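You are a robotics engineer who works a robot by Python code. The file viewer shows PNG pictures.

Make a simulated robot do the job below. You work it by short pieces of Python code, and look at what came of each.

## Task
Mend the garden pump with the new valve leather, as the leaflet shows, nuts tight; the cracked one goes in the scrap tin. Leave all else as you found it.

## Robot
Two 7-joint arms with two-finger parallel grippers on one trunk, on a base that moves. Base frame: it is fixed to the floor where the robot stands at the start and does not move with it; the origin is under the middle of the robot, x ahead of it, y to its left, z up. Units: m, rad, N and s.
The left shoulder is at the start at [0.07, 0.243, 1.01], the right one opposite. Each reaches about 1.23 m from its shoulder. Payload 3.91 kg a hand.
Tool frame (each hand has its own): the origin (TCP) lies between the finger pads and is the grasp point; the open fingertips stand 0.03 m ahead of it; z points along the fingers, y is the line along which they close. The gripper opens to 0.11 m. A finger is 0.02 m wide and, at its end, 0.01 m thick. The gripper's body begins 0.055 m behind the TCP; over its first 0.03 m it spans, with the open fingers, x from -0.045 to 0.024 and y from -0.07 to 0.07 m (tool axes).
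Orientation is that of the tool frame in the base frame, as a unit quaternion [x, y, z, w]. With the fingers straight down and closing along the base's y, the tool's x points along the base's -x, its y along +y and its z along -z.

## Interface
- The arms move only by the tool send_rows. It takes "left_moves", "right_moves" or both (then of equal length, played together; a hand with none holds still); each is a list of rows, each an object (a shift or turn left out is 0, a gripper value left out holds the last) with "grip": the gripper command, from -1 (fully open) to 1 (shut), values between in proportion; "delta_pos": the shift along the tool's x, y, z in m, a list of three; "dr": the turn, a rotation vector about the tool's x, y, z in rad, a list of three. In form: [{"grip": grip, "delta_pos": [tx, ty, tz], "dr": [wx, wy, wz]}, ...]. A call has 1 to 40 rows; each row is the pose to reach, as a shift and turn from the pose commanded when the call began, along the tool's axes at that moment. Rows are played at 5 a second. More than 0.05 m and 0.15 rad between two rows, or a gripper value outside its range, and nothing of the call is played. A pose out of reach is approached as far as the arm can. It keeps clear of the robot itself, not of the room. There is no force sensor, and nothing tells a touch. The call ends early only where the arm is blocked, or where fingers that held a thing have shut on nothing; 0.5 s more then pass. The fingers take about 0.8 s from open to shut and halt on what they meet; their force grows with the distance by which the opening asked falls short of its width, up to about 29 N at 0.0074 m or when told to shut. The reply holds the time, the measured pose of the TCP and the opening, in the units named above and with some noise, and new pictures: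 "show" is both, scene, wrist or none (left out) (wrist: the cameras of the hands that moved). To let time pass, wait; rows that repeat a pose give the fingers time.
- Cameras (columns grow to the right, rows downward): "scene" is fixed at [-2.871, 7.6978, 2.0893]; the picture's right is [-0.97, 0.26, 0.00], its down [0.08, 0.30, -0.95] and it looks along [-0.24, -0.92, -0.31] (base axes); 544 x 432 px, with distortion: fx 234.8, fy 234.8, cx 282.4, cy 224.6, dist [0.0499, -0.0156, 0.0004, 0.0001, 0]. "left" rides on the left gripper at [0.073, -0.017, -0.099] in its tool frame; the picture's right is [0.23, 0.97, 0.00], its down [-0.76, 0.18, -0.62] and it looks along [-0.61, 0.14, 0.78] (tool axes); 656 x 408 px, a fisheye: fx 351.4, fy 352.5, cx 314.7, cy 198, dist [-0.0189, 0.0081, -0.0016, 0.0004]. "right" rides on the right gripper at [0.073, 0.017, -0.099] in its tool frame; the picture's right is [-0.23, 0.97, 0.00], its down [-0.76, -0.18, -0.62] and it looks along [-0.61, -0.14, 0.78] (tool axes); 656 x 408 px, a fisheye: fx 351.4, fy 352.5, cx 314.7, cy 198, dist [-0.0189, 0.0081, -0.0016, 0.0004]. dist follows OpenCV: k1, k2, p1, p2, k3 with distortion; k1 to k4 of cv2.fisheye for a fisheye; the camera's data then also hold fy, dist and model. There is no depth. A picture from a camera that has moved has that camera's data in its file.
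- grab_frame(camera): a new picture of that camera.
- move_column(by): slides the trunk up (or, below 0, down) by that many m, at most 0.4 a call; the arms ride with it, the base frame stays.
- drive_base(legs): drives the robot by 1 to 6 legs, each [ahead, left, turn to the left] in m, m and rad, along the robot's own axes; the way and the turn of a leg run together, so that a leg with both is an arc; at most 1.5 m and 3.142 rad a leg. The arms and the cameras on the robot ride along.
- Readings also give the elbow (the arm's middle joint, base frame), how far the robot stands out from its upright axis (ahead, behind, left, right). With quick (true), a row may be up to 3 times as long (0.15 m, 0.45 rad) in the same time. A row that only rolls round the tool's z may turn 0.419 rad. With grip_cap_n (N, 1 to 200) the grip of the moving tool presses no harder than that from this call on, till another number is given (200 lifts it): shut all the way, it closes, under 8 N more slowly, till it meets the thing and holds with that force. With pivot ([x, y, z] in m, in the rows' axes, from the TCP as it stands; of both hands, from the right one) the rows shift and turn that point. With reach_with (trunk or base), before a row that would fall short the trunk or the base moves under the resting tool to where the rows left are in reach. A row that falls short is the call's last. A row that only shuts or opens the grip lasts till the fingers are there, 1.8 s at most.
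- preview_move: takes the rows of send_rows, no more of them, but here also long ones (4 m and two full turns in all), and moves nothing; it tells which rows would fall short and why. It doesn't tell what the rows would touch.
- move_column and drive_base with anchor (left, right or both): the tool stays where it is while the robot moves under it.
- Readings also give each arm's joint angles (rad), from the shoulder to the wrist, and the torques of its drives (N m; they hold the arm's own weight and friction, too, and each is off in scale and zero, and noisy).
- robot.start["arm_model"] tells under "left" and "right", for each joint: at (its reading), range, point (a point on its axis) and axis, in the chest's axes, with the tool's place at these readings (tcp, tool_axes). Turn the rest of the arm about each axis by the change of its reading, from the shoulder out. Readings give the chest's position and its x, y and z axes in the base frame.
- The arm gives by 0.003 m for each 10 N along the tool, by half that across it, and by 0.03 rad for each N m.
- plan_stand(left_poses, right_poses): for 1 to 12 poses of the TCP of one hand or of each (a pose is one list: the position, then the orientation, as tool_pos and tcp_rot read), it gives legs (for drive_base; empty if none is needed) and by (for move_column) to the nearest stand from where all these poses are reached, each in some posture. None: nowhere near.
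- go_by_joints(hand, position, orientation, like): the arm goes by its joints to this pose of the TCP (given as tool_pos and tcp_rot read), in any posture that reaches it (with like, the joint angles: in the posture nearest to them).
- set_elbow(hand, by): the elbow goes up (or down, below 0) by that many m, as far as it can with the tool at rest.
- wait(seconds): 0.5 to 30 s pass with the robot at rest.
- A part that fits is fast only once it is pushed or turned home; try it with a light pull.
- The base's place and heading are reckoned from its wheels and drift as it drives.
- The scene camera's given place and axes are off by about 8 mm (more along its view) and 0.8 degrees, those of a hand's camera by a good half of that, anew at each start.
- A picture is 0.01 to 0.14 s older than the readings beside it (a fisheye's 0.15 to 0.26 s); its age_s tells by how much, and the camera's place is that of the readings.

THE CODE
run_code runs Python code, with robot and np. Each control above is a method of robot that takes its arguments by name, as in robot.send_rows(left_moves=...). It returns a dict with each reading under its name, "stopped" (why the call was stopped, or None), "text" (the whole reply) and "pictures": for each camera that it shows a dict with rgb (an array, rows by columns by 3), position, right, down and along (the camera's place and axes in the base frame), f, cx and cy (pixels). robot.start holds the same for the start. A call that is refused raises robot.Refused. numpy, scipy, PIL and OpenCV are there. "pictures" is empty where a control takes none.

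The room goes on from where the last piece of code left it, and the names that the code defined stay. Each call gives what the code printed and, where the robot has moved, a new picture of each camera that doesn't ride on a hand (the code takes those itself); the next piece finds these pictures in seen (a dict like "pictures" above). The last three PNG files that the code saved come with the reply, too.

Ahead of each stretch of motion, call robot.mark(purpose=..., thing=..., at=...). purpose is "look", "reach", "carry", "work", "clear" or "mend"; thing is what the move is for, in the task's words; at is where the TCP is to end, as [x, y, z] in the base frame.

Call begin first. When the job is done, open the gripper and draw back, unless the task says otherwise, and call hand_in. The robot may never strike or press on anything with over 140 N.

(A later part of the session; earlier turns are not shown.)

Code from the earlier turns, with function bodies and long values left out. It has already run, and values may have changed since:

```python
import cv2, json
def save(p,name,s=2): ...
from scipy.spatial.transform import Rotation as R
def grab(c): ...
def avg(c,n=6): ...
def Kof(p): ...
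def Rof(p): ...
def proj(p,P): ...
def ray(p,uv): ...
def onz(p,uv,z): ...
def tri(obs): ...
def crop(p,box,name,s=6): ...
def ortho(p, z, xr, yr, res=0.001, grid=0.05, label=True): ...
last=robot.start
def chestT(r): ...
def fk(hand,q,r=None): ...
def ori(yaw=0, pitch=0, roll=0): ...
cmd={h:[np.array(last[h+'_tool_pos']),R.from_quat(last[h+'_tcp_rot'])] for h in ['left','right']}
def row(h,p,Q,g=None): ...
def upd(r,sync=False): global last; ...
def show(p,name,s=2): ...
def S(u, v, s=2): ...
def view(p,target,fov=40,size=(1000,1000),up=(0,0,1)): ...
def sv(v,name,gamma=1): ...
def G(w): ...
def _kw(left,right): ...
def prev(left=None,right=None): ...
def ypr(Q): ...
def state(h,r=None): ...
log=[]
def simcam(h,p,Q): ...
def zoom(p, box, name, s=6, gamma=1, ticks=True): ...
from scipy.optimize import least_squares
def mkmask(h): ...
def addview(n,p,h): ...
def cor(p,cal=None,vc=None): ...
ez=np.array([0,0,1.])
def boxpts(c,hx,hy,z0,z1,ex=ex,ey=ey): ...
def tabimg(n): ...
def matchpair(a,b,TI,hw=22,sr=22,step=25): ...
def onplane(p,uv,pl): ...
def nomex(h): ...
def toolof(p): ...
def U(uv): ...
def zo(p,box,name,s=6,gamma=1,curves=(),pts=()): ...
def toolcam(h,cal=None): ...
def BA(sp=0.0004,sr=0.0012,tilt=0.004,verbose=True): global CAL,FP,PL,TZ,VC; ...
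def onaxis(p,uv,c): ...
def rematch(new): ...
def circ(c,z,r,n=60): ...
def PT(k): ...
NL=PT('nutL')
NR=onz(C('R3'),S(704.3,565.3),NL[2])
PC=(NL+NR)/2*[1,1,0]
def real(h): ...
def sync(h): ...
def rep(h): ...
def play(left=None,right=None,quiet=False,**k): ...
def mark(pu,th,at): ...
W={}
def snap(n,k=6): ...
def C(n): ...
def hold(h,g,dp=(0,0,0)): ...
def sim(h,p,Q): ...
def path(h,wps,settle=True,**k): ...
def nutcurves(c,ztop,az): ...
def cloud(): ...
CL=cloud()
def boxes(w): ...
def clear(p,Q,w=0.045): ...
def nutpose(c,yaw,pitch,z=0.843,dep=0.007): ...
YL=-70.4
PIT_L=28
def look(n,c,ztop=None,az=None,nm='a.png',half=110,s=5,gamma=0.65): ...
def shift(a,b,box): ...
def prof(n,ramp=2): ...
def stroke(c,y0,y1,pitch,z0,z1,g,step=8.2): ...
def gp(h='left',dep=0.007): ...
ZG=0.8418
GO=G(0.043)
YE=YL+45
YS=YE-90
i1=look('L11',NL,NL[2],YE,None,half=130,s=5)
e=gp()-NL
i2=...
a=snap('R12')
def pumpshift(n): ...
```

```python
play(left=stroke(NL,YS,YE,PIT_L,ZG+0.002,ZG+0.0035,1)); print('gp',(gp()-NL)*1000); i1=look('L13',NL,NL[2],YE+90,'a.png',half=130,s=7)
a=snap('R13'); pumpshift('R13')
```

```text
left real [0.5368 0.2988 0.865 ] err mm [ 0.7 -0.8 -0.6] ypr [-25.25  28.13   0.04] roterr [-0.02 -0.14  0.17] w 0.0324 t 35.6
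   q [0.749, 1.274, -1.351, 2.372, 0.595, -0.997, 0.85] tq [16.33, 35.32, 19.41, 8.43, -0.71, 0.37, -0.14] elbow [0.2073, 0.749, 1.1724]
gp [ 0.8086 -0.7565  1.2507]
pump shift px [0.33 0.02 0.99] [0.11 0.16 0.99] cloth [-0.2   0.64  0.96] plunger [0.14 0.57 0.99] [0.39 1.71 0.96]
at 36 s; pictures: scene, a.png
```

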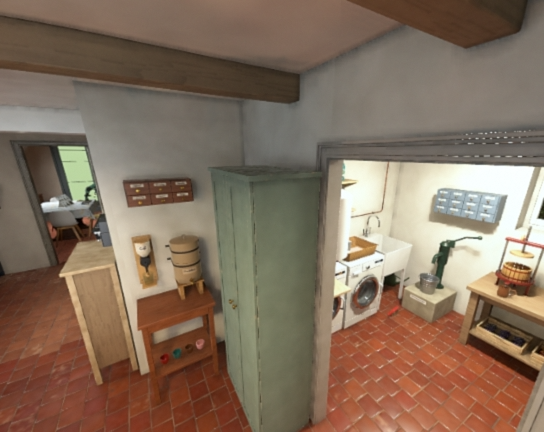

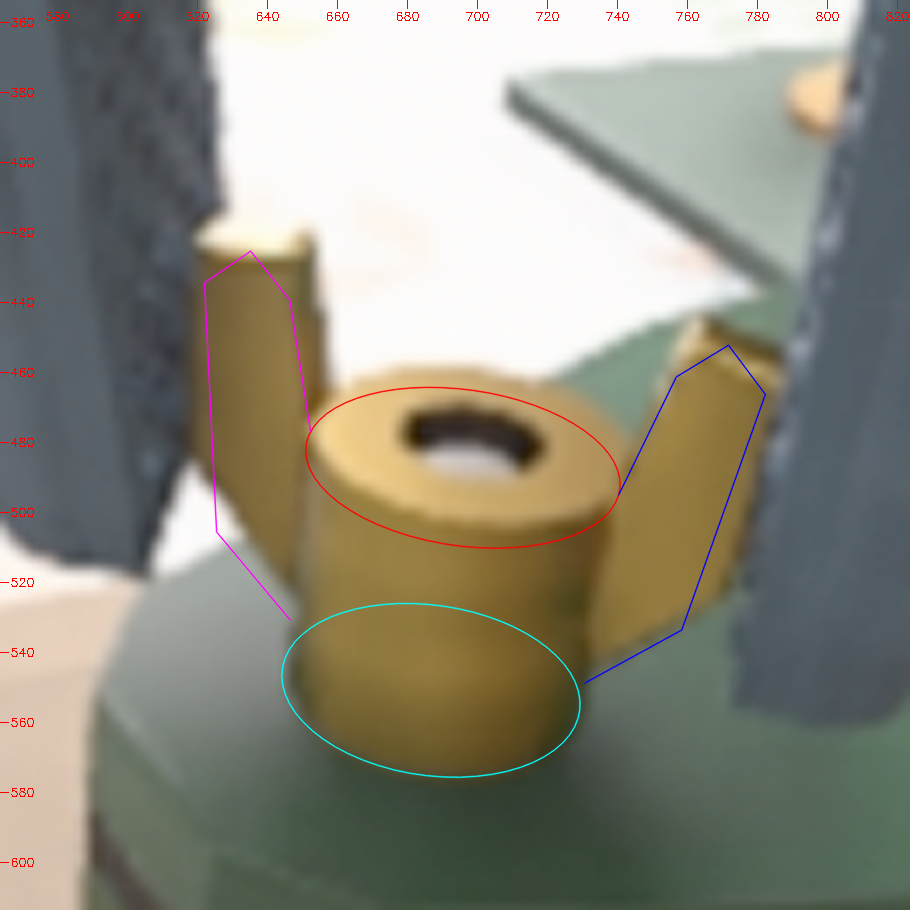

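```python
OFFL=np.array([-0.0001,0.0007,0])
def cycle(c,ye,ys,pitch,zprev,z0,z1,ye2=None):
    rows=hold('left',GO)+stroke(c,ye,ys,pitch,zprev,z0,GO)
    rows+=[rows[-1][:2]+(1,)]+stroke(c,ys,ye if ye2 is None else ye2,pitch,z0,z1,1)
    return play(left=rows)
zc=ZG+0.0035; turnL=135; ims=[]
for k in (14,15):
    z0=ZG+0.0005+turnL/360*0.002
    r=cycle(NL+OFFL,YE,YS,PIT_L,zc,z0,z0+0.002); zc=z0+0.002; turnL+=90
    print('turn',turnL,'gp',(gp()-NL)*1000); ims.append(look('L%d'%k,NL,NL[2],YL+turnL,None,half=130,s=5)); snap('R%d'%k); pumpshift('R%d'%k)
    if r['stopped'] or abs(r['left_width']-(0.0168 if k%2==0 else 0.0324))>0.002: break
sv(np.hstack(ims),'a.png')
```

```text
left real [0.5373 0.2996 0.8632] err mm [ 1.3 -0.6 -2.2] ypr [-24.98  28.24  -0.1 ] roterr [-0.18 -0.18  0.38] w 0.0169 t 42.6
   q [0.787, 1.276, -1.398, 2.37, 0.59, -0.988, 0.869] tq [17.68, 34.21, 20.52, 7.83, -1.05, 0.56, -0.12] elbow [0.2053, 0.7471, 1.1781]
turn 225 gp [ 1.2992  0.0778 -0.5573]
pump shift px [ 0.11 -0.09  1.  ] [-0.19  0.11  0.99] cloth [-0.7   0.71  0.95] plunger [0.34 0.93 0.99] [0.71 2.61 0.95]
left real [0.5369 0.3002 0.8648] err mm [ 1.  -0.1 -1.1] ypr [-25.27  28.05   0.05] roterr [ 0.02 -0.06  0.15] w 0.0327 t 50.5
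   q [0.791, 1.278, -1.4, 2.374, 0.593, -0.991, 0.862] tq [16.7, 30.8, 20.83, 7.78, -1.09, 0.99, -0.15] elbow [0.2092, 0.7511, 1.1779]
turn 315 gp [0.9083 0.672  0.9744]
pump shift px [ 0.29 -0.03  0.99] [0.01 0.26 0.98] cloth [-0.73  1.01  0.93] plunger [0.54 1.11 0.98] [1.03 3.55 0.94]
at 51 s; pictures: scene, a.png
```

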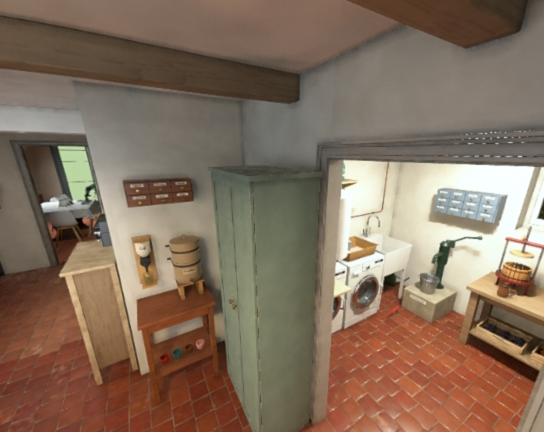

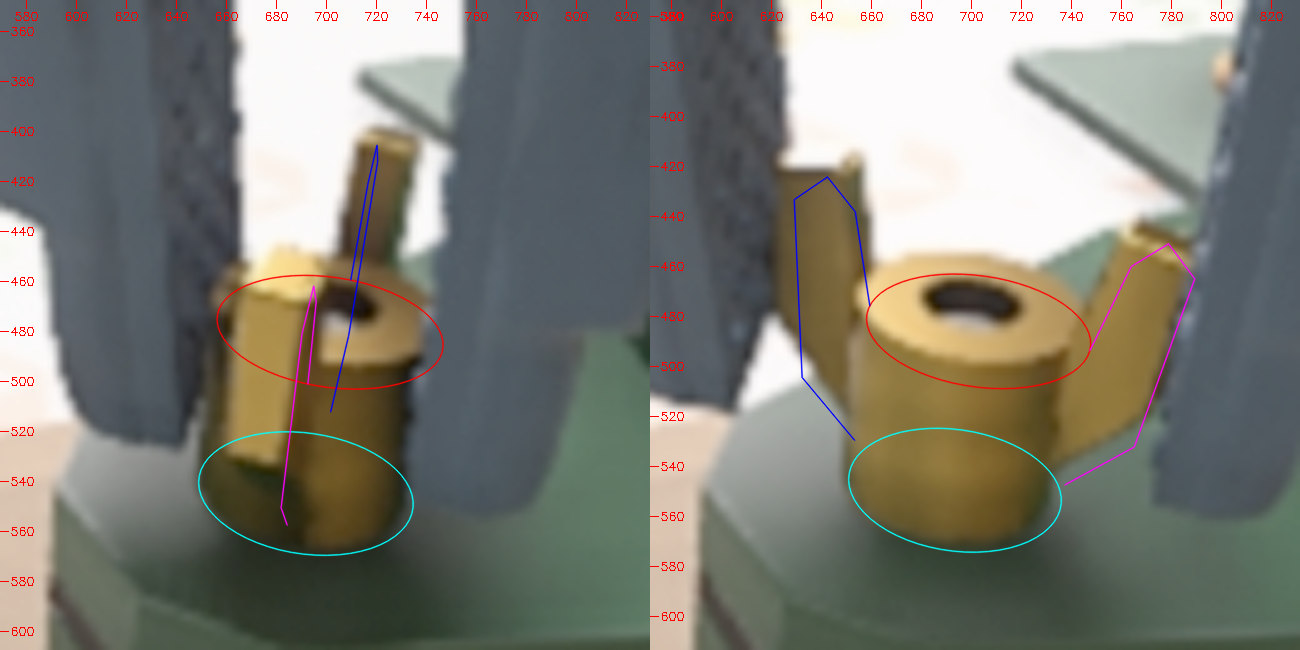

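```python
OFFL=np.array([-0.0004,0.0003,0])
def pumpshift(n): print('pump shift px',shift(W['R8'],W[n],(160,700,240,770)),shift(W['R8'],W[n],(500,650,585,710)),'cloth',shift(W['R8'],W[n],(470,725,590,800)),'knob',shift(W['R7'],W[n],(590,500,720,560)),'cap',shift(W['R7'],W[n],(560,620,760,690)))
ims=[]
for k in (16,17):
    z0=ZG+0.0003+turnL/360*0.0017
    r=cycle(NL+OFFL,YE,YS,PIT_L,zc,z0,z0+0.0022); zc=z0+0.0022; turnL+=90
    e=gp()-NL; print('turn',turnL,'gp',e*1000); ims.append(look('L%d'%k,NL,NL[2],YL+turnL,None,half=130,s=5)); snap('R%d'%k); pumpshift('R%d'%k)
    if r['stopped'] or abs(r['left_width']-(0.0168 if k%2==0 else 0.0324))>0.002 or gp()[2]-zc>0: break
sv(np.hstack(ims),'a.png')
```

```text
left real [0.5352 0.2988 0.8658] err mm [-0.4 -1.1 -0.3] ypr [-25.19  28.28  -0.  ] roterr [-0.12 -0.25  0.21] w 0.0157 t 57.7
   q [0.799, 1.279, -1.41, 2.374, 0.588, -0.986, 0.869] tq [15.21, 33.77, 16.99, 8.54, -0.25, 0.7, -0.06] elbow [0.2091, 0.7486, 1.1818]
turn 405 gp [-0.712  -0.789   2.0582]
pump shift px [0.24 0.09 1.  ] [0.12 0.22 0.97] cloth [0.22 0.1  1.  ] knob [ 0.12 -0.29  0.69] cap [0.69 1.49 0.97]
STOPPED: stopped in row 30 (left hand): the held thing left the tool; the commanded pose is now the measured one
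left real [0.5365 0.299  0.867 ] err mm [ 0.9 -0.8  0.5] ypr [-25.15  28.25  -0.02] roterr [-0.12 -0.22  0.24] w 0.016 t 64.7
   q [0.831, 1.281, -1.44, 2.375, 0.593, -0.983, 0.876] tq [14.0, 30.68, 15.48, 6.62, -0.55, 0.33, -0.15] elbow [0.2078, 0.7492, 1.1847]
EXTRA ['stopped in row 30 (left hand): the held thing left the tool; the commanded pose is now the measured one']
turn 495 gp [ 0.5623 -0.5312  3.2874]
pump shift px [0.32 0.03 1.  ] [0.   0.19 0.97] cloth [0.17 0.   1.  ] knob [ 0.2  -0.39  0.68] cap [0.68 1.82 0.97]
at 65 s; pictures: scene, a.png
```

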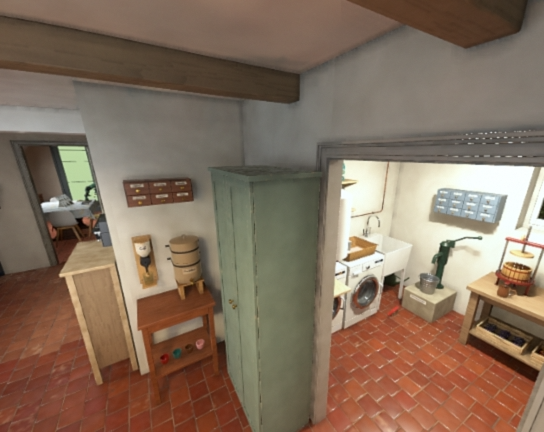

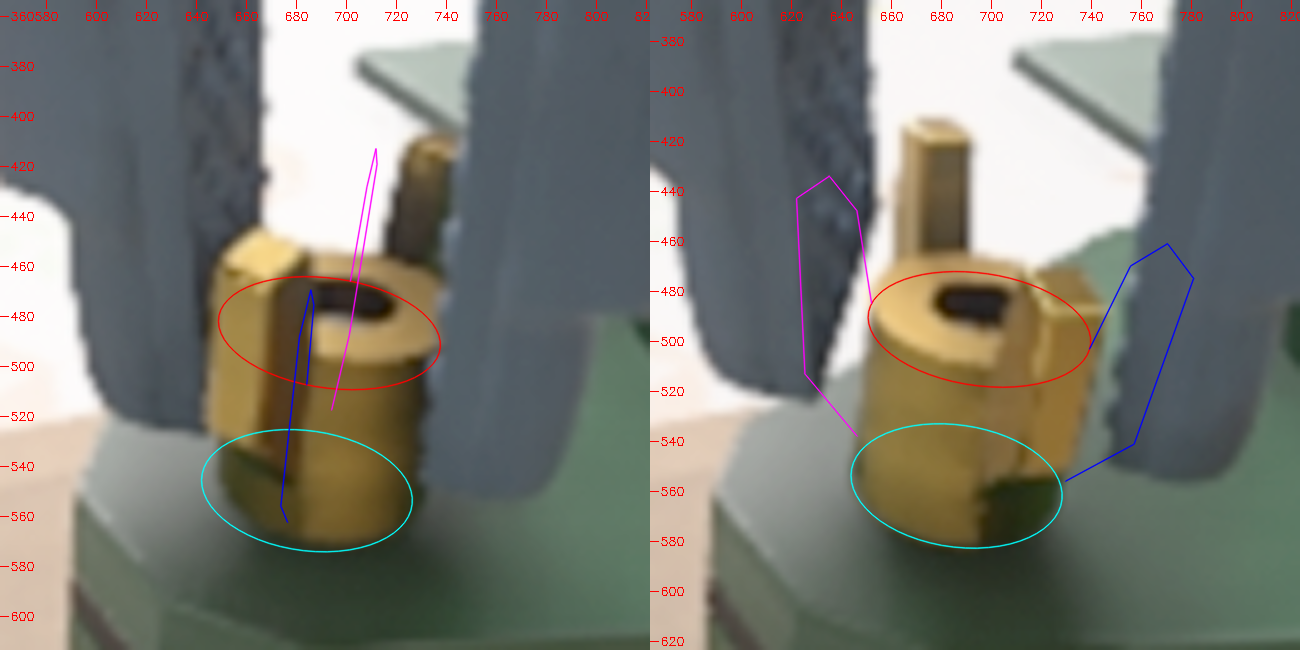

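```python
sync('left'); i1=look('L18',NL,NL[2],-3,None,half=130,s=5); print(log[-1]['text'])
p0,Q0=cmd['left']; mark('work','left wing nut',p0+0.004*ez)
play(left=[(p0+d*ez,Q0,1) for d in (0.0015,0.003,0.0039,0.004)]); print('gp',(gp()-NL)*1000)
i2=look('L19',NL,NL[2],-3,None,half=130,s=5); sv(np.hstack([i1,i2]),'a.png'); a=snap('R19'); pumpshift('R19'); zoom(a,(0,340,600,780),'b.png',4,0.7);
```

```text
t: 64.7
left_tool_pos: [0.5371, 0.2987, 0.8687]
left_tcp_rot: [0.211, 0.947, -0.053, 0.238]
left_width: 0.016
left_joint angles: [0.831, 1.281, -1.44, 2.375, 0.593, -0.983, 0.876]
left_joint torques: [14.0, 30.68, 15.48, 6.62, -0.55, 0.33, -0.15]
left_elbow: [0.2078, 0.7492, 1.1847]
right_tool_pos: [0.4505, -0.0198, 0.9564]
right_tcp_rot: [-0.153, 0.969, 0.108, 0.159]
right_width: 0.0332
right_joint angles: [1.183, 0.73, -1.696, 2.525, -2.41, 1.393, -1.616]
right_joint torques: [35.79, 5.15, 13.38, 6.87, -0.51, -0.06, -0.13]
right_elbow: [0.4645, -0.5757, 1.1455]
left joints allow a turn about the tool's z of: [4.189, -2.269]
trunk travel left (down, up): [-0.756, 0.184]
robot x, y, heading: [0.0033, -0.001, -0.001]
stands out: [0.578, 0.269, 0.847, 0.645]
chest position: [0.0235, 0.0165, 1.3112]
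chest axes: [[0.9998, -0.0001, -0.0174], [-0.0001, 0.9999, -0.0124], [0.0174, 0.0124, 0.9998]]
stopped in row 30 (left hand): the held thing left the tool; the commanded pose is now the measured one
left real [0.536  0.3007 0.8675] err mm [-0.5  1.6 -3.5] ypr [-25.14  28.09  -0.06] roterr [ 0.04  0.16 -0.01] w 0.0157 t 65.6
   q [0.831, 1.281, -1.438, 2.377, 0.595, -0.986, 0.876] tq [20.64, 30.69, 25.0, 10.13, -1.57, 1.47, -0.12] elbow [0.2078, 0.7492, 1.1847]
gp [-0.0415  1.0976  3.7426]
pump shift px [0.87 0.47 0.99] [0.64 0.69 0.93] cloth [1.32 0.48 0.99] knob [ 0.19 -0.43  0.68] cap [0.82 1.89 0.98]
at 66 s; pictures: scene, a.png, b.png
```

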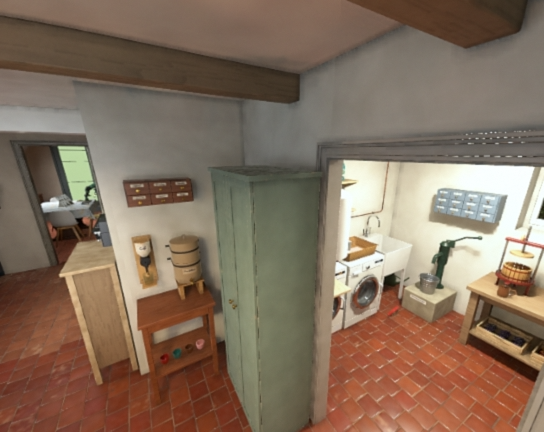

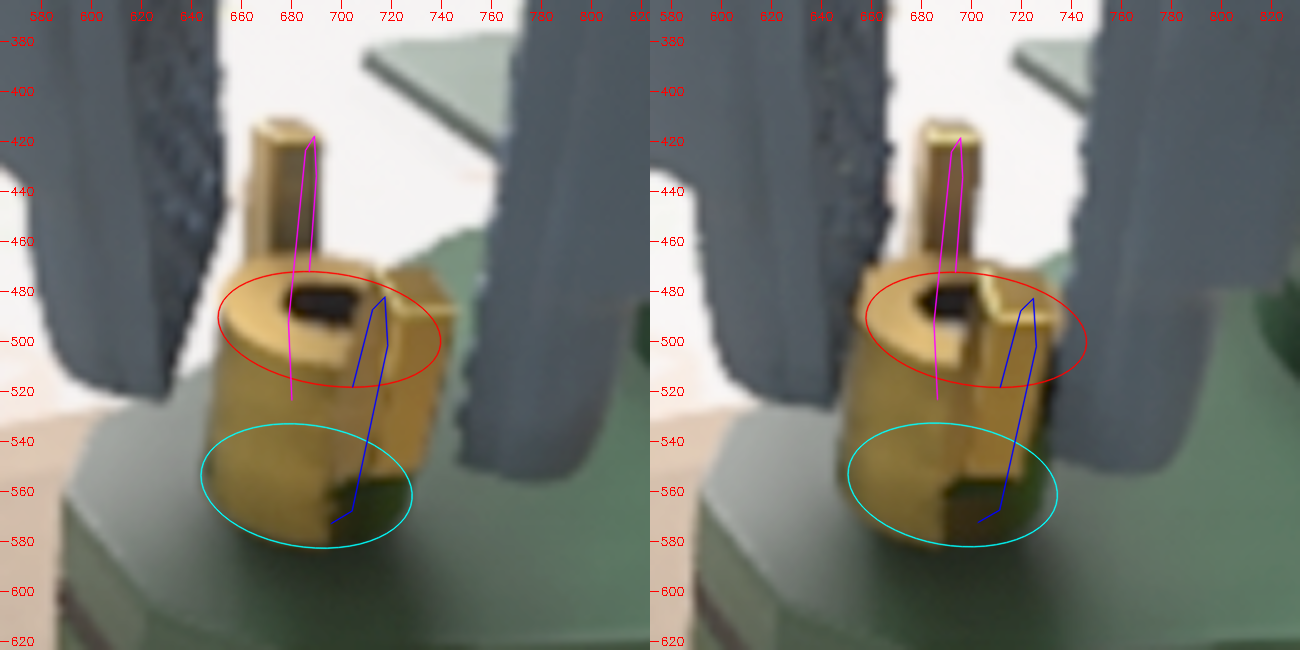

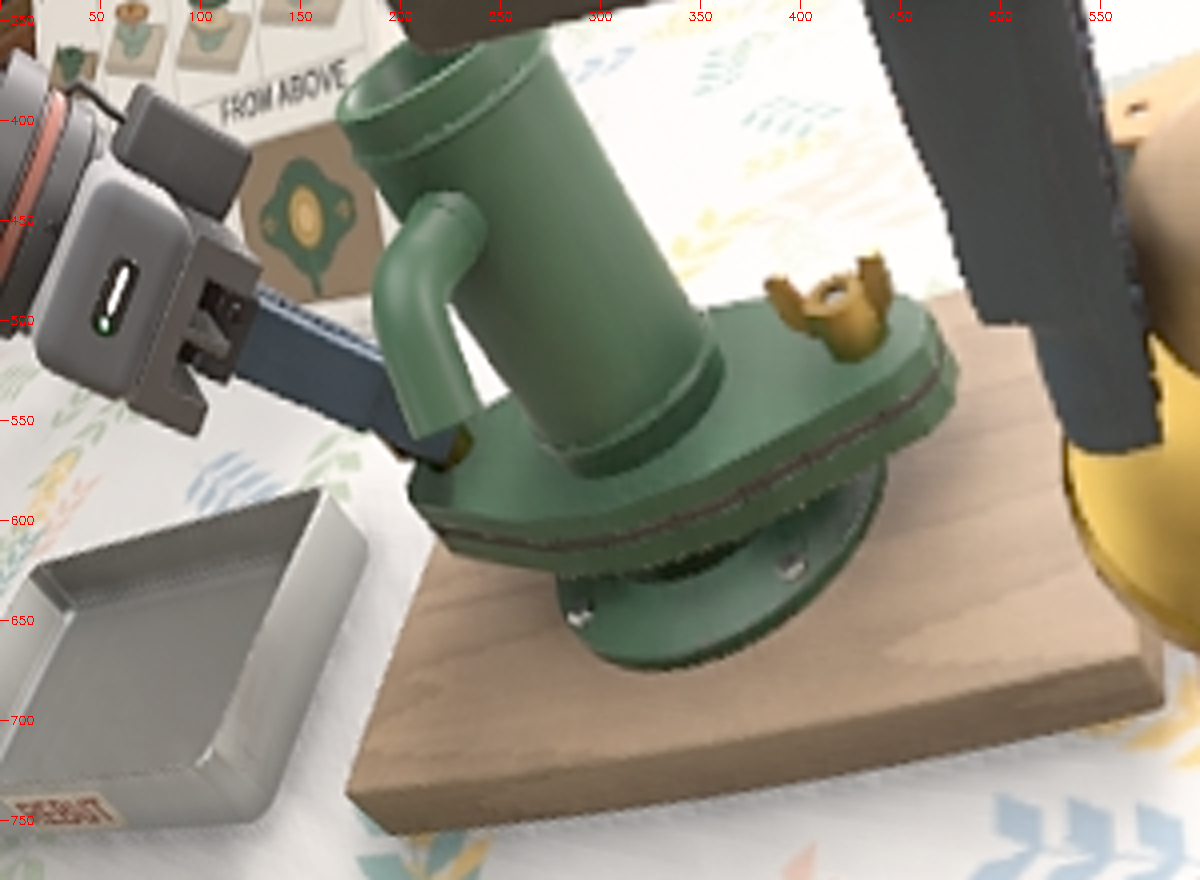

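```python
def boxes(w):
    return {'body':([-0.025,-0.0555,-0.118],[0.025,0.0555,-0.055]),'bump':([-0.046,-0.022,-0.115],[-0.02,0.022,-0.065]),'back':([-0.048,-0.048,-0.25],[0.048,0.048,-0.118]),'cam':([0.03,-0.045,-0.14],[0.098,0.01,-0.08]),
            'f1':([-0.011,w/2,-0.055],[0.011,w/2+0.02,0.008]),'f2':([-0.011,-w/2-0.02,-0.055],[0.011,-w/2,0.008]),'t1':([-0.01,w/2,0],[0.01,w/2+0.013,0.03]),'t2':([-0.01,-w/2-0.013,0],[0.01,-w/2,0.03])}
def boxcurve(lo,hi,p,Q):
    o=[(0,0,0),(1,0,0),(1,1,0),(0,1,0),(0,0,0),(0,0,1),(1,0,1),(1,0,0),(1,0,1),(1,1,1),(1,1,0),(1,1,1),(0,1,1),(0,1,0),(0,1,1),(0,0,1)]
    return p+Q.apply(np.array(lo)+np.array(o)*(np.array(hi)-np.array(lo)))
ims=[]
for k in (12,10):
    p,Q=toolof(W['L%d'%k]); bx=boxes(W['L%d'%k]['w'])
    ims.append(zo(C('R%d'%k),(0,320,300,620),None,4,0.7,[boxcurve(*bx[n],p,Q) for n in ('body','bump','f2','cam')]))
sv(np.hstack(ims),'a.png')
for pitch in (42,48):
    for ph,w in ((-95,0.03),(-86,0.03),(-70,0.038),(-50,0.043),(60,0.043),(86,0.03),(93,0.03)): print(pitch,ph,clear(*nutpose(NL,-73.8+ph,pitch),w))
prev(left=[nutpose(NL,y,pt)+(0,) for y,pt in [(-50,36),(-80,44),(-120,44),(-168,44),(-140,44),(-110,44),(-80,44),(-50,44),(-20,44),(12,44),(-20,44),(-50,44),(-80,44),(-120,44),(-168,44)]])
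```

```text
42 -95 {'body': 3.9, 'bump': 24.2, 'back': 45.6, 'cam': 76.0, 'f1': 7.6, 'f2': 57.6, 't1': 14.6, 't2': 57.6}
42 -86 {'body': 13.2, 'bump': 29.1, 'back': 53.0, 'cam': 85.4, 'f1': 8.6, 'f2': 58.0, 't1': 14.7, 't2': 57.7}
42 -70 {'body': 30.5, 'bump': 38.3, 'back': 67.0, 'cam': 100.4, 'f1': 10.2, 'f2': 61.5, 't1': 9.3, 't2': 58.6}
42 -50 {'body': 50.9, 'bump': 49.4, 'back': 84.2, 'cam': 115.7, 'f1': 21.2, 'f2': 61.4, 't1': 11.5, 't2': 54.9}
42 60 {'body': 32.2, 'bump': 43.9, 'back': 75.8, 'cam': 78.6, 'f1': 62.9, 'f2': 14.3, 't1': 58.2, 't2': 8.4}
42 86 {'body': 10.3, 'bump': 29.1, 'back': 53.0, 'cam': 38.4, 'f1': 58.0, 'f2': 8.6, 't1': 57.7, 't2': 14.7}
42 93 {'body': 3.8, 'bump': 25.2, 'back': 46.3, 'cam': 27.7, 'f1': 57.8, 'f2': 7.8, 't1': 57.8, 't2': 14.8}
48 -95 {'body': 9.8, 'bump': 28.2, 'back': 50.6, 'cam': 80.4, 'f1': 7.6, 'f2': 57.6, 't1': 14.6, 't2': 57.6}
48 -86 {'body': 20.1, 'bump': 34.6, 'back': 59.7, 'cam': 89.9, 'f1': 9.3, 'f2': 58.2, 't1': 14.7, 't2': 57.7}
48 -70 {'body': 37.9, 'bump': 45.7, 'back': 76.0, 'cam': 105.2, 'f1': 11.7, 'f2': 62.1, 't1': 9.0, 't2': 58.5}
48 -50 {'body': 58.5, 'bump': 58.3, 'back': 94.6, 'cam': 120.8, 'f1': 23.0, 'f2': 62.5, 't1': 11.3, 't2': 54.9}
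48 60 {'body': 36.4, 'bump': 52.2, 'back': 85.6, 'cam': 82.0, 'f1': 63.8, 'f2': 16.0, 't1': 58.1, 't2': 8.1}
48 86 {'body': 10.4, 'bump': 34.6, 'back': 56.2, 'cam': 40.8, 'f1': 58.2, 'f2': 9.2, 't1': 57.7, 't2': 14.7}
48 93 {'body': 3.7, 'bump': 29.6, 'back': 47.0, 'cam': 28.8, 'f1': 57.8, 'f2': 7.9, 't1': 57.8, 't2': 14.8}
every row is in reach
at 66 s; pictures: scene, a.png
```

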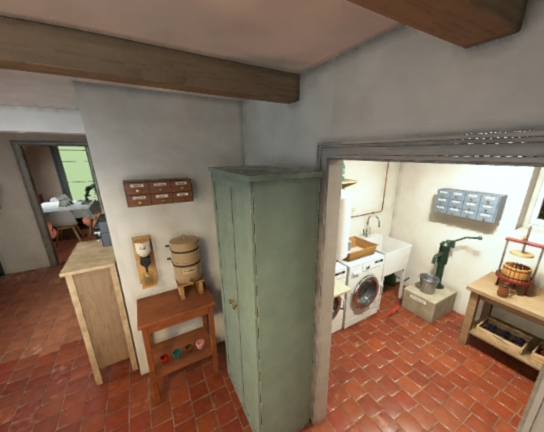

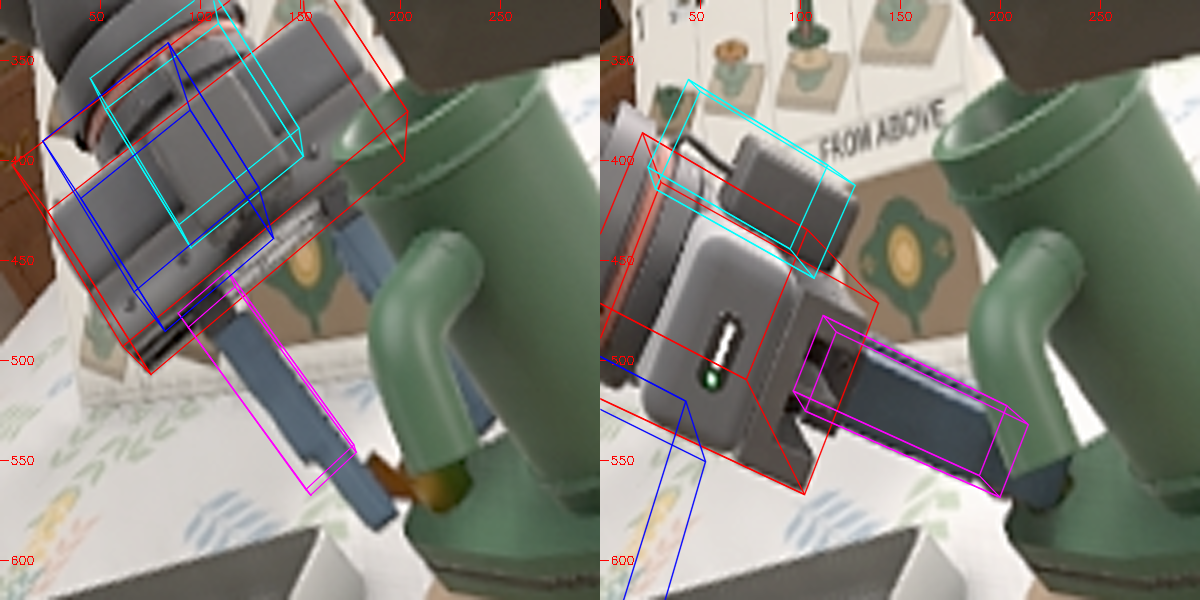

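```python
def back(c,y0,y1,p0,p1,z0,z1,wing,step=8.3):
    n=3
    while True:
        ss=prof(n); out=[]
        for s in ss:
            y=y0+(y1-y0)*s; k=min(1,s/0.6); k=k*k*(3-2*k)
            th=np.radians(wing-np.linspace(y,np.clip(y+np.sign(y1-y0)*30,min(y0,y1),max(y0,y1)),7))
            w=np.max(2*(0.0165*abs(np.sin(th))+0.0025*abs(np.cos(th))))+0.010
            out.append(nutpose(c,y,p0+(p1-p0)*k,z0+(z1-z0)*s)+(G(max(w,0.031)),))
        Qs=[ori(y0,p0)]+[o[1] for o in out]
        if max((a.inv()*b).magnitude() for a,b in zip(Qs,Qs[1:]))<np.radians(step): return out
        n+=1
def minclear(rows): return min((v,k,i) for i,x in enumerate(rows) for k,v in clear(x[0],x[1],max(0.016,(1-x[2])*0.055)).items())
OFFL=np.array([0.0,0.0004,0]); ZH=0.8432
rows=hold('left',G(0.04))+back(NL+OFFL,-25.15,-160,28.25,48,0.8505,ZH,-2.6); print(len(rows),minclear(rows))
mark('work','left wing nut',nutpose(NL,12,48,ZH)[0])
play(left=rows); e=gp()-NL; print('gp',e*1000); i1=look('L20',NL,NL[2]+0.0015,-2.6,None,half=130,s=5); a=snap('R20'); pumpshift('R20'); zoom(a,(0,340,600,780),'b.png',3,0.7)
if np.linalg.norm(e[:2])<0.002 and not last['stopped']:
    play(left=hold('left',1)+stroke(NL+OFFL,-160,12,48,ZH,ZH+0.0018,1)); print('gp',(gp()-NL)*1000)
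    i2=look('L21',NL,NL[2]+0.0015,12-22.5,None,half=130,s=5); i1=np.hstack([i1,i2]); a=snap('R21'); pumpshift('R21'); zoom(a,(0,340,600,780),'c.png',3,0.7)
sv(i1,'a.png')
```

```text
21 (9.1, 'f1', 20)
left real [0.5621 0.3014 0.8606] err mm [0.3 0.3 2. ] ypr [-160.21   47.98    0.35] roterr [-0.22 -0.09  0.05] w 0.0302 t 70.8
   q [1.079, 1.018, -1.538, 1.852, 1.963, -1.602, -2.011] tq [24.58, 20.22, 20.02, 3.89, 0.38, -0.38, -0.11] elbow [0.3493, 0.6847, 1.1607]
gp [0.2836 0.5845 1.6748]
pump shift px [0.84 0.49 0.99] [0.4  0.82 0.93] cloth [0.97 0.35 0.99] knob [-0.55 -1.03  0.67] cap [0.89 2.08 0.98]
left real [0.5276 0.2929 0.8608] err mm [-1.5  1.2  0.4] ypr [12.37 47.91 -0.18] roterr [-0.13  0.06  0.24] w 0.0157 t 76.6
   q [0.271, 1.079, -1.005, 2.426, -0.103, -1.422, 1.482] tq [13.58, 41.51, 17.22, 9.26, -2.03, -0.18, -0.1] elbow [0.166, 0.7079, 1.0454]
gp [-1.5805  1.5855  1.8967]
pump shift px [0.3  0.65 0.98] [-0.53  1.05  0.94] cloth [1.13 0.43 0.99] knob [-0.68 -1.31  0.6 ] cap [0.84 2.39 0.96]
at 77 s; pictures: scene, b.png, c.png, a.png
```

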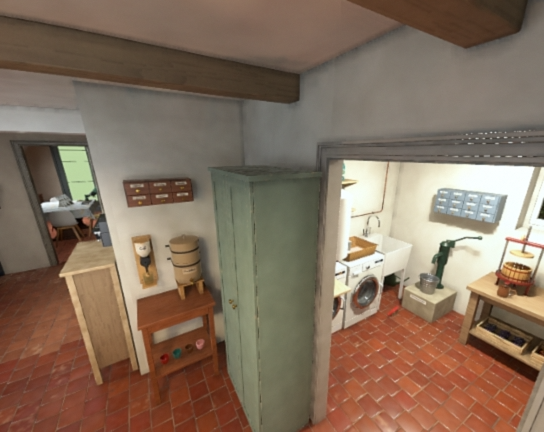

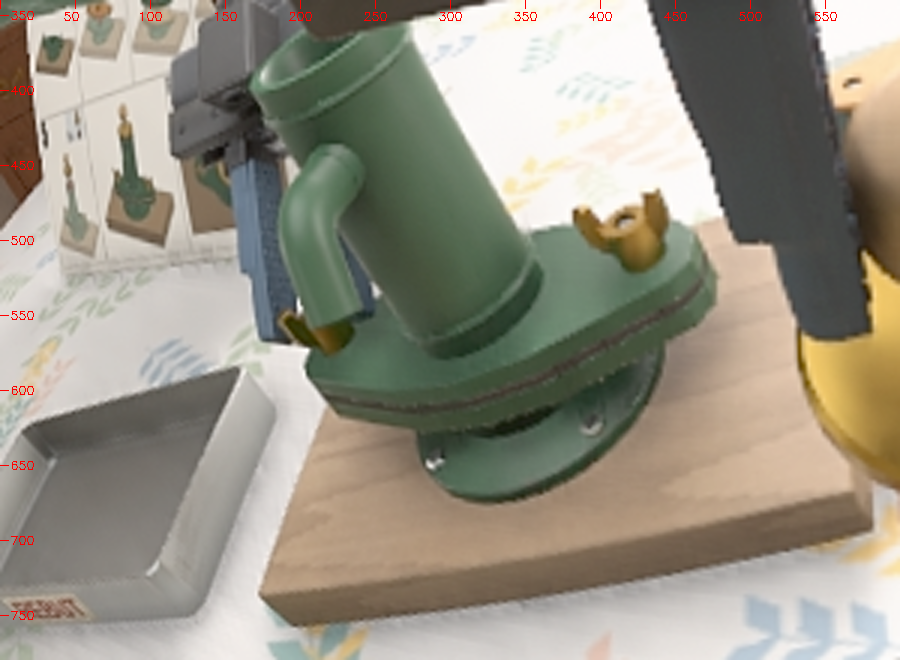

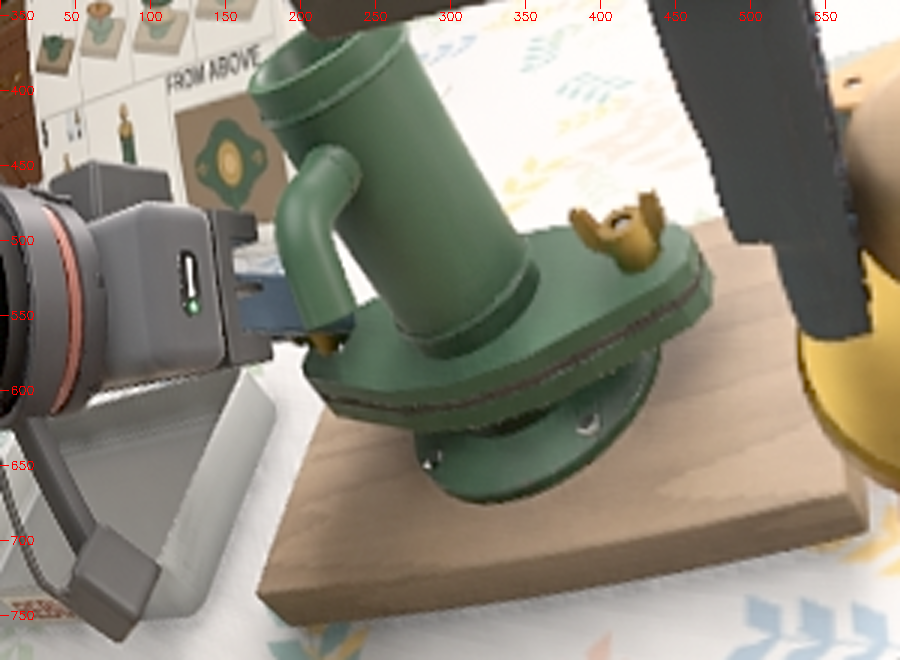

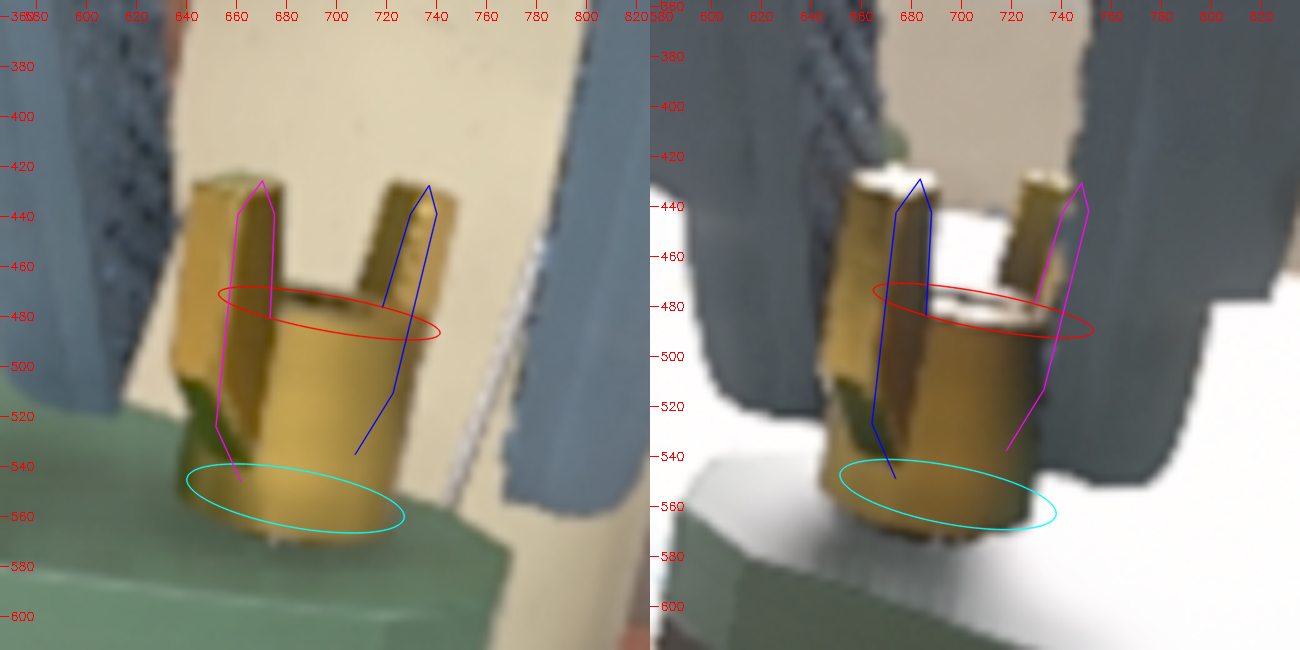

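```python
def feat(p):
    im=np.log(p['rgb'][::-1,::-1].astype(np.float32).clip(8,235)); return cv2.GaussianBlur(im,(0,0),0.7)-cv2.GaussianBlur(im,(0,0),3)
def pshift(A,B,u,v,hw=9,sr=8):
    x,y=int(u/2),int(v/2); t=A[y-hw:y+hw+1,x-hw:x+hw+1]; s=cv2.matchTemplate(B[y-hw-sr:y+hw+sr+1,x-hw-sr:x+hw+sr+1],t,cv2.TM_CCOEFF_NORMED)
    _,mx,_,(i,j)=cv2.minMaxLoc(s); i=np.clip(i,1,s.shape[1]-2); j=np.clip(j,1,s.shape[0]-2); n=s[j-1:j+2,i-1:i+2]
    g=np.array([n[1,2]-n[1,0],n[2,1]-n[0,1]])/2; hxy=(n[2,2]-n[2,0]-n[0,2]+n[0,0])/4
    H=np.array([[n[1,2]-2*n[1,1]+n[1,0],hxy],[hxy,n[2,1]-2*n[1,1]+n[0,1]]])
    return np.array([i-sr,j-sr])-np.clip(np.linalg.solve(H,g),-1,1),mx
REF=C('R8'); FREF=feat(W['R8'])
PUMPF=[((176,738),0.778),((565,665),0.778),((578,690),0.753),((190,755),0.753),((288,648),0.79),((395,624),0.79),((310,666),0.785),((425,605),0.785),((415,492),0.843),((470,535),0.815),((222,605),0.815),((225,445),0.915),((178,392),0.943),((300,570),0.832),((350,530),0.832)]
CLOTHF=[((510,765),0.753),((560,770),0.753),((405,790),0.753),((205,785),0.753),((805,672),0.756),((850,725),0.756),((930,655),0.753),((980,500),0.753),((1075,618),0.753),((750,715),0.753),((120,580),0.753),((160,590),0.79),((365,345),0.753),((395,398),0.753),((150,450),0.80),((90,470),0.80)]
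NL0=NL.copy(); NR0=NR.copy(); PC0=PC.copy(); DP=np.zeros(3)
def mv(P,d): return PC0+R.from_rotvec(d[2]*ez).apply(P-PC0)+[d[0],d[1],0]
def track(n,apply=True,verbose=False):
    global NL,NR,PC,DP,CL
    B=feat(W[n]); obs=[]
    for kind,l in ((1,PUMPF),(0,CLOTHF)):
        for uv,z in l:
            d,mx=pshift(FREF,B,*uv)
            if verbose: print(kind,uv,d.round(2),round(mx,2))
            if mx>0.8: obs.append((kind,onz(REF,S(*uv),z),S(*uv)-d))
    def res(x):
        c=cor(W['R8'],None,x[3:]); return np.r_[np.concatenate([(proj(c,mv(P,x[:3]) if k else P)-uv)/0.15 for k,P,uv in obs]),x[3:6]/0.002,x[6:]/0.004]
    s=least_squares(res,np.r_[DP,np.zeros(6)],loss='soft_l1',x_scale=0.001)
    print('pump moved mm/mrad',(s.x[:3]*1000).round(1),'n',sum(o[0] for o in obs),len(obs),'rms px',round(float(np.sqrt(np.mean(s.fun[:-6]**2))*0.15),2))
    if apply: DP=s.x[:3]; NL=mv(NL0,DP); NR=mv(NR0,DP); PC=mv(PC0,DP); CL=cloud(); print('  dNL',((NL-NL0)*1000).round(1),'dNR',((NR-NR0)*1000).round(1))
for n in ['R7','R10','R13','R15','R17','R19','R20']: track(n,False)
track('R21',True,True)
```

```text
pump moved mm/mrad [-0.1  0.  -0.7] n 15 28 rms px 0.19
pump moved mm/mrad [-0.1  0.  -0.7] n 14 28 rms px 0.22
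pump moved mm/mrad [-0.1 -0.  -1.1] n 15 28 rms px 0.3
pump moved mm/mrad [-0.1  0.  -1.5] n 14 27 rms px 0.33
pump moved mm/mrad [-0.1  0.  -1.2] n 15 28 rms px 0.31
pump moved mm/mrad [-0.3  0.3 -0.7] n 15 28 rms px 0.26
pump moved mm/mrad [-0.3  0.3 -0.4] n 14 27 rms px 0.39
1 (176, 738) [-0.12  0.2 ] 0.97
1 (565, 665) [-0.83  1.15] 0.95
1 (578, 690) [-0.71  0.86] 0.94
1 (190, 755) [0.07 0.39] 0.95
1 (288, 648) [-0.35  0.34] 0.6
1 (395, 624) [-1.07  1.19] 0.9
1 (310, 666) [0.23 0.78] 0.94
1 (425, 605) [-0.8   1.09] 0.96
1 (415, 492) [-0.49  1.17] 0.93
1 (470, 535) [-0.67  1.3 ] 0.92
1 (222, 605) [-0.64  0.28] 0.93
1 (225, 445) [-0.44  1.01] 0.95
1 (178, 392) [-0.01  0.91] 0.93
1 (300, 570) [-0.38  0.87] 0.91
1 (350, 530) [-0.72  1.41] 0.96
0 (510, 765) [1.04 0.45] 0.97
0 (560, 770) [1.52 0.26] 0.97
0 (405, 790) [1.24 0.07] 0.97
0 (205, 785) [0.9 0.4] 0.97
0 (805, 672) [1.12 1.4 ] 0.95
0 (850, 725) [0.8  0.34] 0.95
0 (930, 655) [0.52 0.51] 0.98
0 (980, 500) [0.33 0.41] 0.98
0 (1075, 618) [0.35 0.57] 0.95
0 (750, 715) [ 3.37 -0.3 ] 0.94
0 (120, 580) [-8.  -7.5] 0.63
0 (160, 590) [-1.15  4.77] 0.46
0 (365, 345) [ 0.09 -0.01] 1.0
0 (395, 398) [0.68 0.31] 0.88
0 (150, 450) [1.93 2.05] 0.44
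0 (90, 470) [ 5.85 -2.7 ] 0.26
pump moved mm/mrad [-0.6  1.9 -1.6] n 14 26 rms px 0.41
  dNL [-0.5  2.   0. ] dNR [-0.7  1.9  0. ]
at 77 s; pictures: none, as the robot has not moved
```

```python
CLOTHF=[c for c in CLOTHF if c[0] not in [(750,715),(365,345),(805,672)]]
def stroke2(c0,c1,y0,y1,pitch,z0,z1,g=1,step=8.2):
    n=3
    while np.diff(np.r_[0,prof(n,3)]).max()*abs(y1-y0)>step: n+=1
    return [nutpose(c0+(c1-c0)*s,y0+(y1-y0)*s,pitch,z0+(z1-z0)*s)+(g,) for s in prof(n,3)]
def cz(): return (cmd['left'][0]+cmd['left'][1].apply([0,0,0.023]))[2]
turnL=600; kk=22
def halfturnL():
    global kk,turnL
    z0=0.8408+turnL/360*0.00125
    rows=hold('left',G(0.034))+back(NL,12,-168,48,48,cz(),z0,12-22.5)
    play(left=rows); e=gp()-NL; print('gp',e*1000); i1=look('L%d'%kk,NL,NL[2]+turnL/360*0.00125,-10.5,None,half=130,s=5); kk+=1
    if np.linalg.norm(e[:2])<0.0025 and not last['stopped']:
        play(left=hold('left',1)+stroke2(NL,NL+[0.001,-0.0008,0],-168,12,48,z0,gp()[2]+0.002)); print('gp',(gp()-NL)*1000); turnL+=180
        i2=look('L%d'%kk,NL,NL[2]+turnL/360*0.00125,-10.5,None,half=130,s=5); i1=np.hstack([i1,i2]); snap('R%d'%kk); track('R%d'%kk); kk+=1
    sv(i1,'a.png'); print('turn',turnL)
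halfturnL()
```

```text
left real [0.5626 0.2999 0.8597] err mm [ 0.6 -0.6  1.4] ypr [-168.44   47.85    0.39] roterr [-0.22 -0.2  -0.15] w 0.0297 t 82.6
   q [1.077, 0.984, -1.531, 1.845, 1.915, -1.691, -2.084] tq [24.75, 19.06, 20.73, 3.98, 0.32, -0.35, -0.03] elbow [0.3614, 0.671, 1.1568]
gp [ 0.6097 -0.6089  0.7431]
left real [0.5298 0.2953 0.8612] err mm [ 0.2  2.7 -0.4] ypr [12.35 47.85 -0.35] roterr [-0.26  0.1   0.09] w 0.0162 t 88.6
   q [0.244, 1.073, -0.974, 2.426, -0.105, -1.421, 1.464] tq [14.16, 38.42, 17.19, 12.36, -2.18, 0.5, -0.15] elbow [0.1584, 0.7018, 1.0363]
gp [1.1341 1.9022 2.2966]
pump moved mm/mrad [-0.7  3.2 -2.9] n 15 24 rms px 0.28
  dNL [-0.5  3.3  0. ] dNR [-0.9  3.2  0. ]
turn 780
at 89 s; pictures: scene, a.png
```

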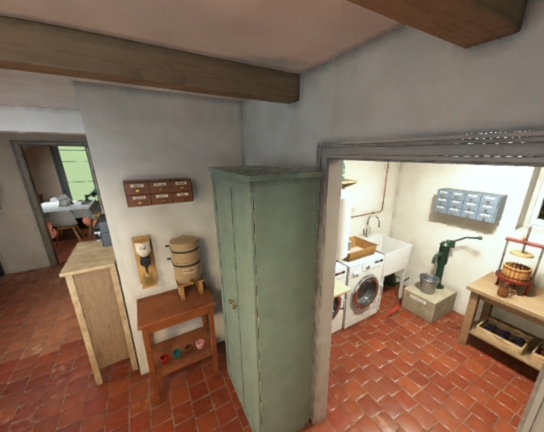

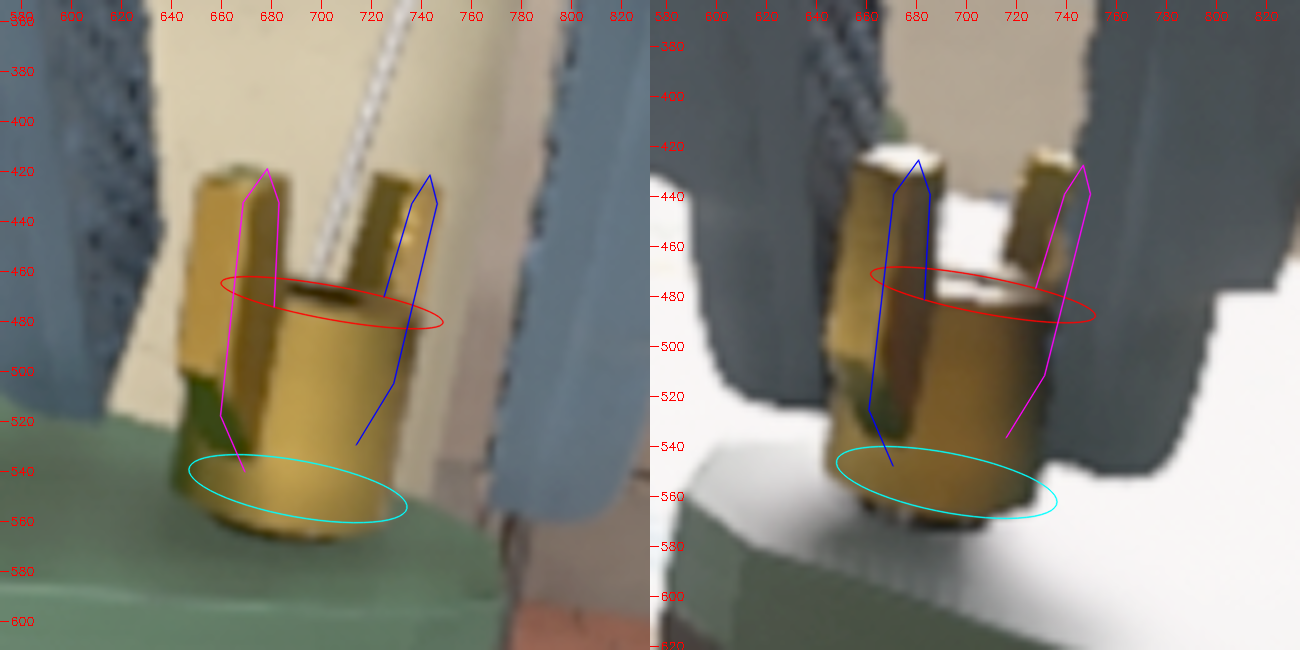

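```python
def rise(n,ref='L21'):
    A,B=feat(W[ref]),feat(W[n]); a,ma=pshift(A,B,690,455,14,12); b,mb=pshift(A,B,615,600,14,14); print('nut',a.round(1),round(ma,2),'flange',b.round(1),round(mb,2)); return (b[1]-a[1])*0.141/352*1000
print(rise('L23'))
halfturnL(); print('rise since 600 deg',rise('L%d'%(kk-1)))
```

```text
nut [ 0.1 -2.2] 0.94 flange [-0.4 -0. ] 0.94
0.8710796085995918
left real [0.5616 0.3021 0.86  ] err mm [-0.5  0.3  1.1] ypr [-168.22   47.94    0.45] roterr [-0.28 -0.12  0.12] w 0.0325 t 94.5
   q [1.052, 0.988, -1.499, 1.845, 1.908, -1.703, -2.079] tq [25.0, 19.63, 21.3, 3.92, 0.42, -0.52, -0.1] elbow [0.3568, 0.6749, 1.1511]
gp [-0.4183  0.234   1.0867]
left real [0.5295 0.2959 0.8616] err mm [-0.1  2.  -0.4] ypr [12.59 47.85 -0.17] roterr [-0.15  0.13  0.47] w 0.0159 t 100.7
   q [0.208, 1.061, -0.93, 2.424, -0.108, -1.421, 1.443] tq [13.74, 37.96, 16.4, 12.65, -2.07, 0.66, -0.09] elbow [0.1519, 0.6998, 1.0318]
gp [0.8225 1.2978 2.6313]
pump moved mm/mrad [-1.   4.6 -3.8] n 14 23 rms px 0.31
  dNL [-0.8  4.7  0. ] dNR [-1.3  4.5  0. ]
turn 960
nut [ 0.  -2.4] 0.92 flange [-1.2  1.5] 0.94
rise since 600 deg 1.5752231672575527
at 101 s; pictures: scene, a.png
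```

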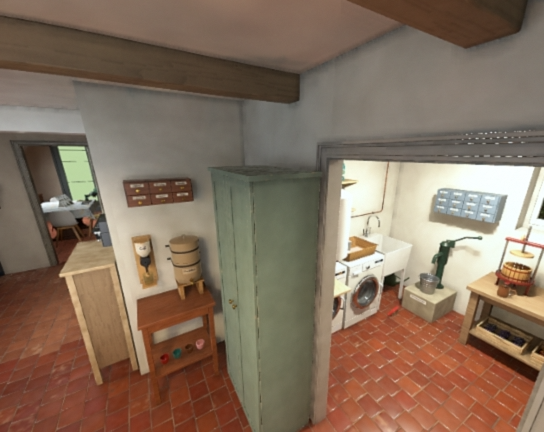

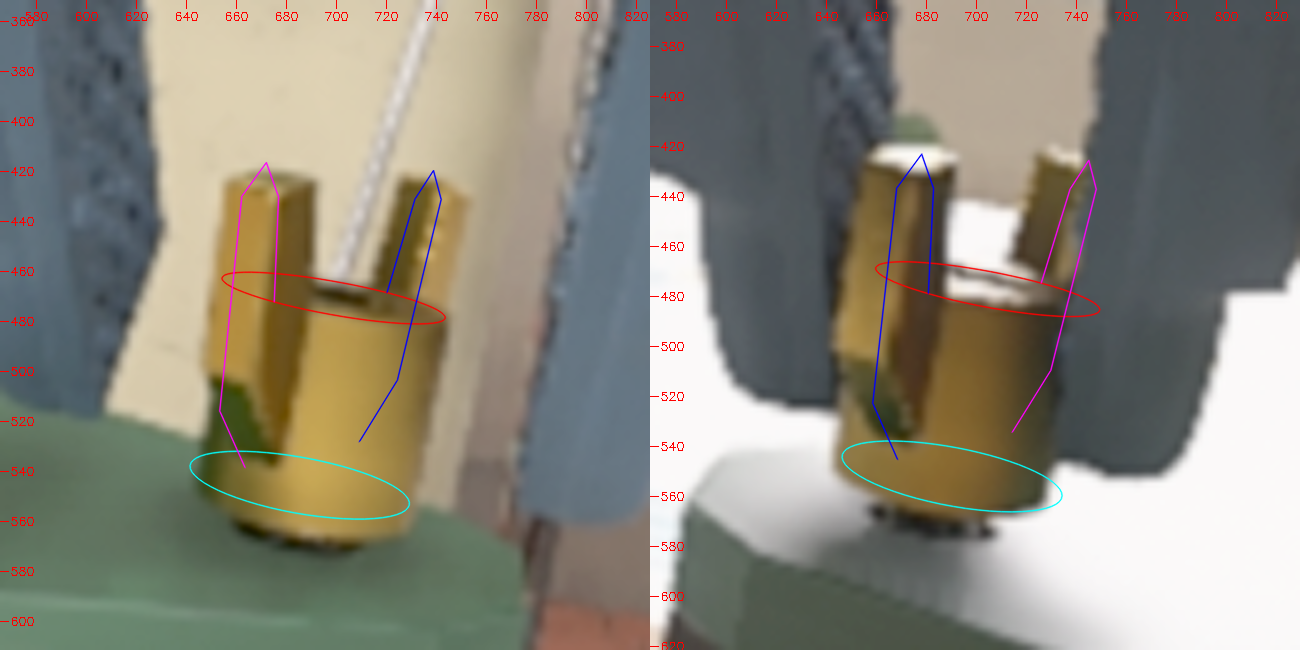

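```python
PITCH=0.0014
def halfturnL():
    global kk,turnL
    z0=0.8408+turnL/360*PITCH
    rows=hold('left',G(0.034))+back(NL,12,-168,48,48,cz(),z0,12-22.5)
    play(left=rows,quiet=True); e=gp()-NL; print('gp',e*1000); i1=look('L%d'%kk,NL,NL[2]+turnL/360*PITCH,-10.5,None,half=130,s=5); kk+=1
    if np.linalg.norm(e[:2])<0.0025 and not last['stopped']:
        play(left=hold('left',1)+stroke2(NL,NL+[0.0008,-0.0018,0],-168,12,48,z0,gp()[2]+0.003)); print('gp',(gp()-NL)*1000); turnL+=180
        i2=look('L%d'%kk,NL,NL[2]+turnL/360*PITCH,-10.5,None,half=130,s=5); i1=np.hstack([i1,i2]); snap('R%d'%kk); track('R%d'%kk); kk+=1
    sv(i1,'a.png'); print('turn',turnL)
lr=1.575
halfturnL(); r_=rise('L%d'%(kk-1)); print('rise',r_,r_-lr); lr=r_
```

```text
gp [0.2801 0.184  1.6429]
left real [0.529  0.2964 0.8649] err mm [-0.1  2.2  1.4] ypr [12.63 48.13 -0.56] roterr [-0.34 -0.21  0.22] w 0.0158 t 113.0
   q [0.197, 1.059, -0.916, 2.429, -0.11, -1.417, 1.436] tq [11.11, 36.49, 12.9, 10.4, -0.82, 0.57, -0.08] elbow [0.148, 0.7014, 1.0327]
gp [0.7191 0.369  6.0573]
pump moved mm/mrad [-0.9  4.6 -4.3] n 14 23 rms px 0.17
  dNL [-0.6  4.7  0. ] dNR [-1.2  4.5  0. ]
turn 1140
nut [ 0.1 -3. ] 0.91 flange [-3.5  9.9] 0.91
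rise 5.163876646579328 3.588876646579328
at 113 s; pictures: scene, a.png
```

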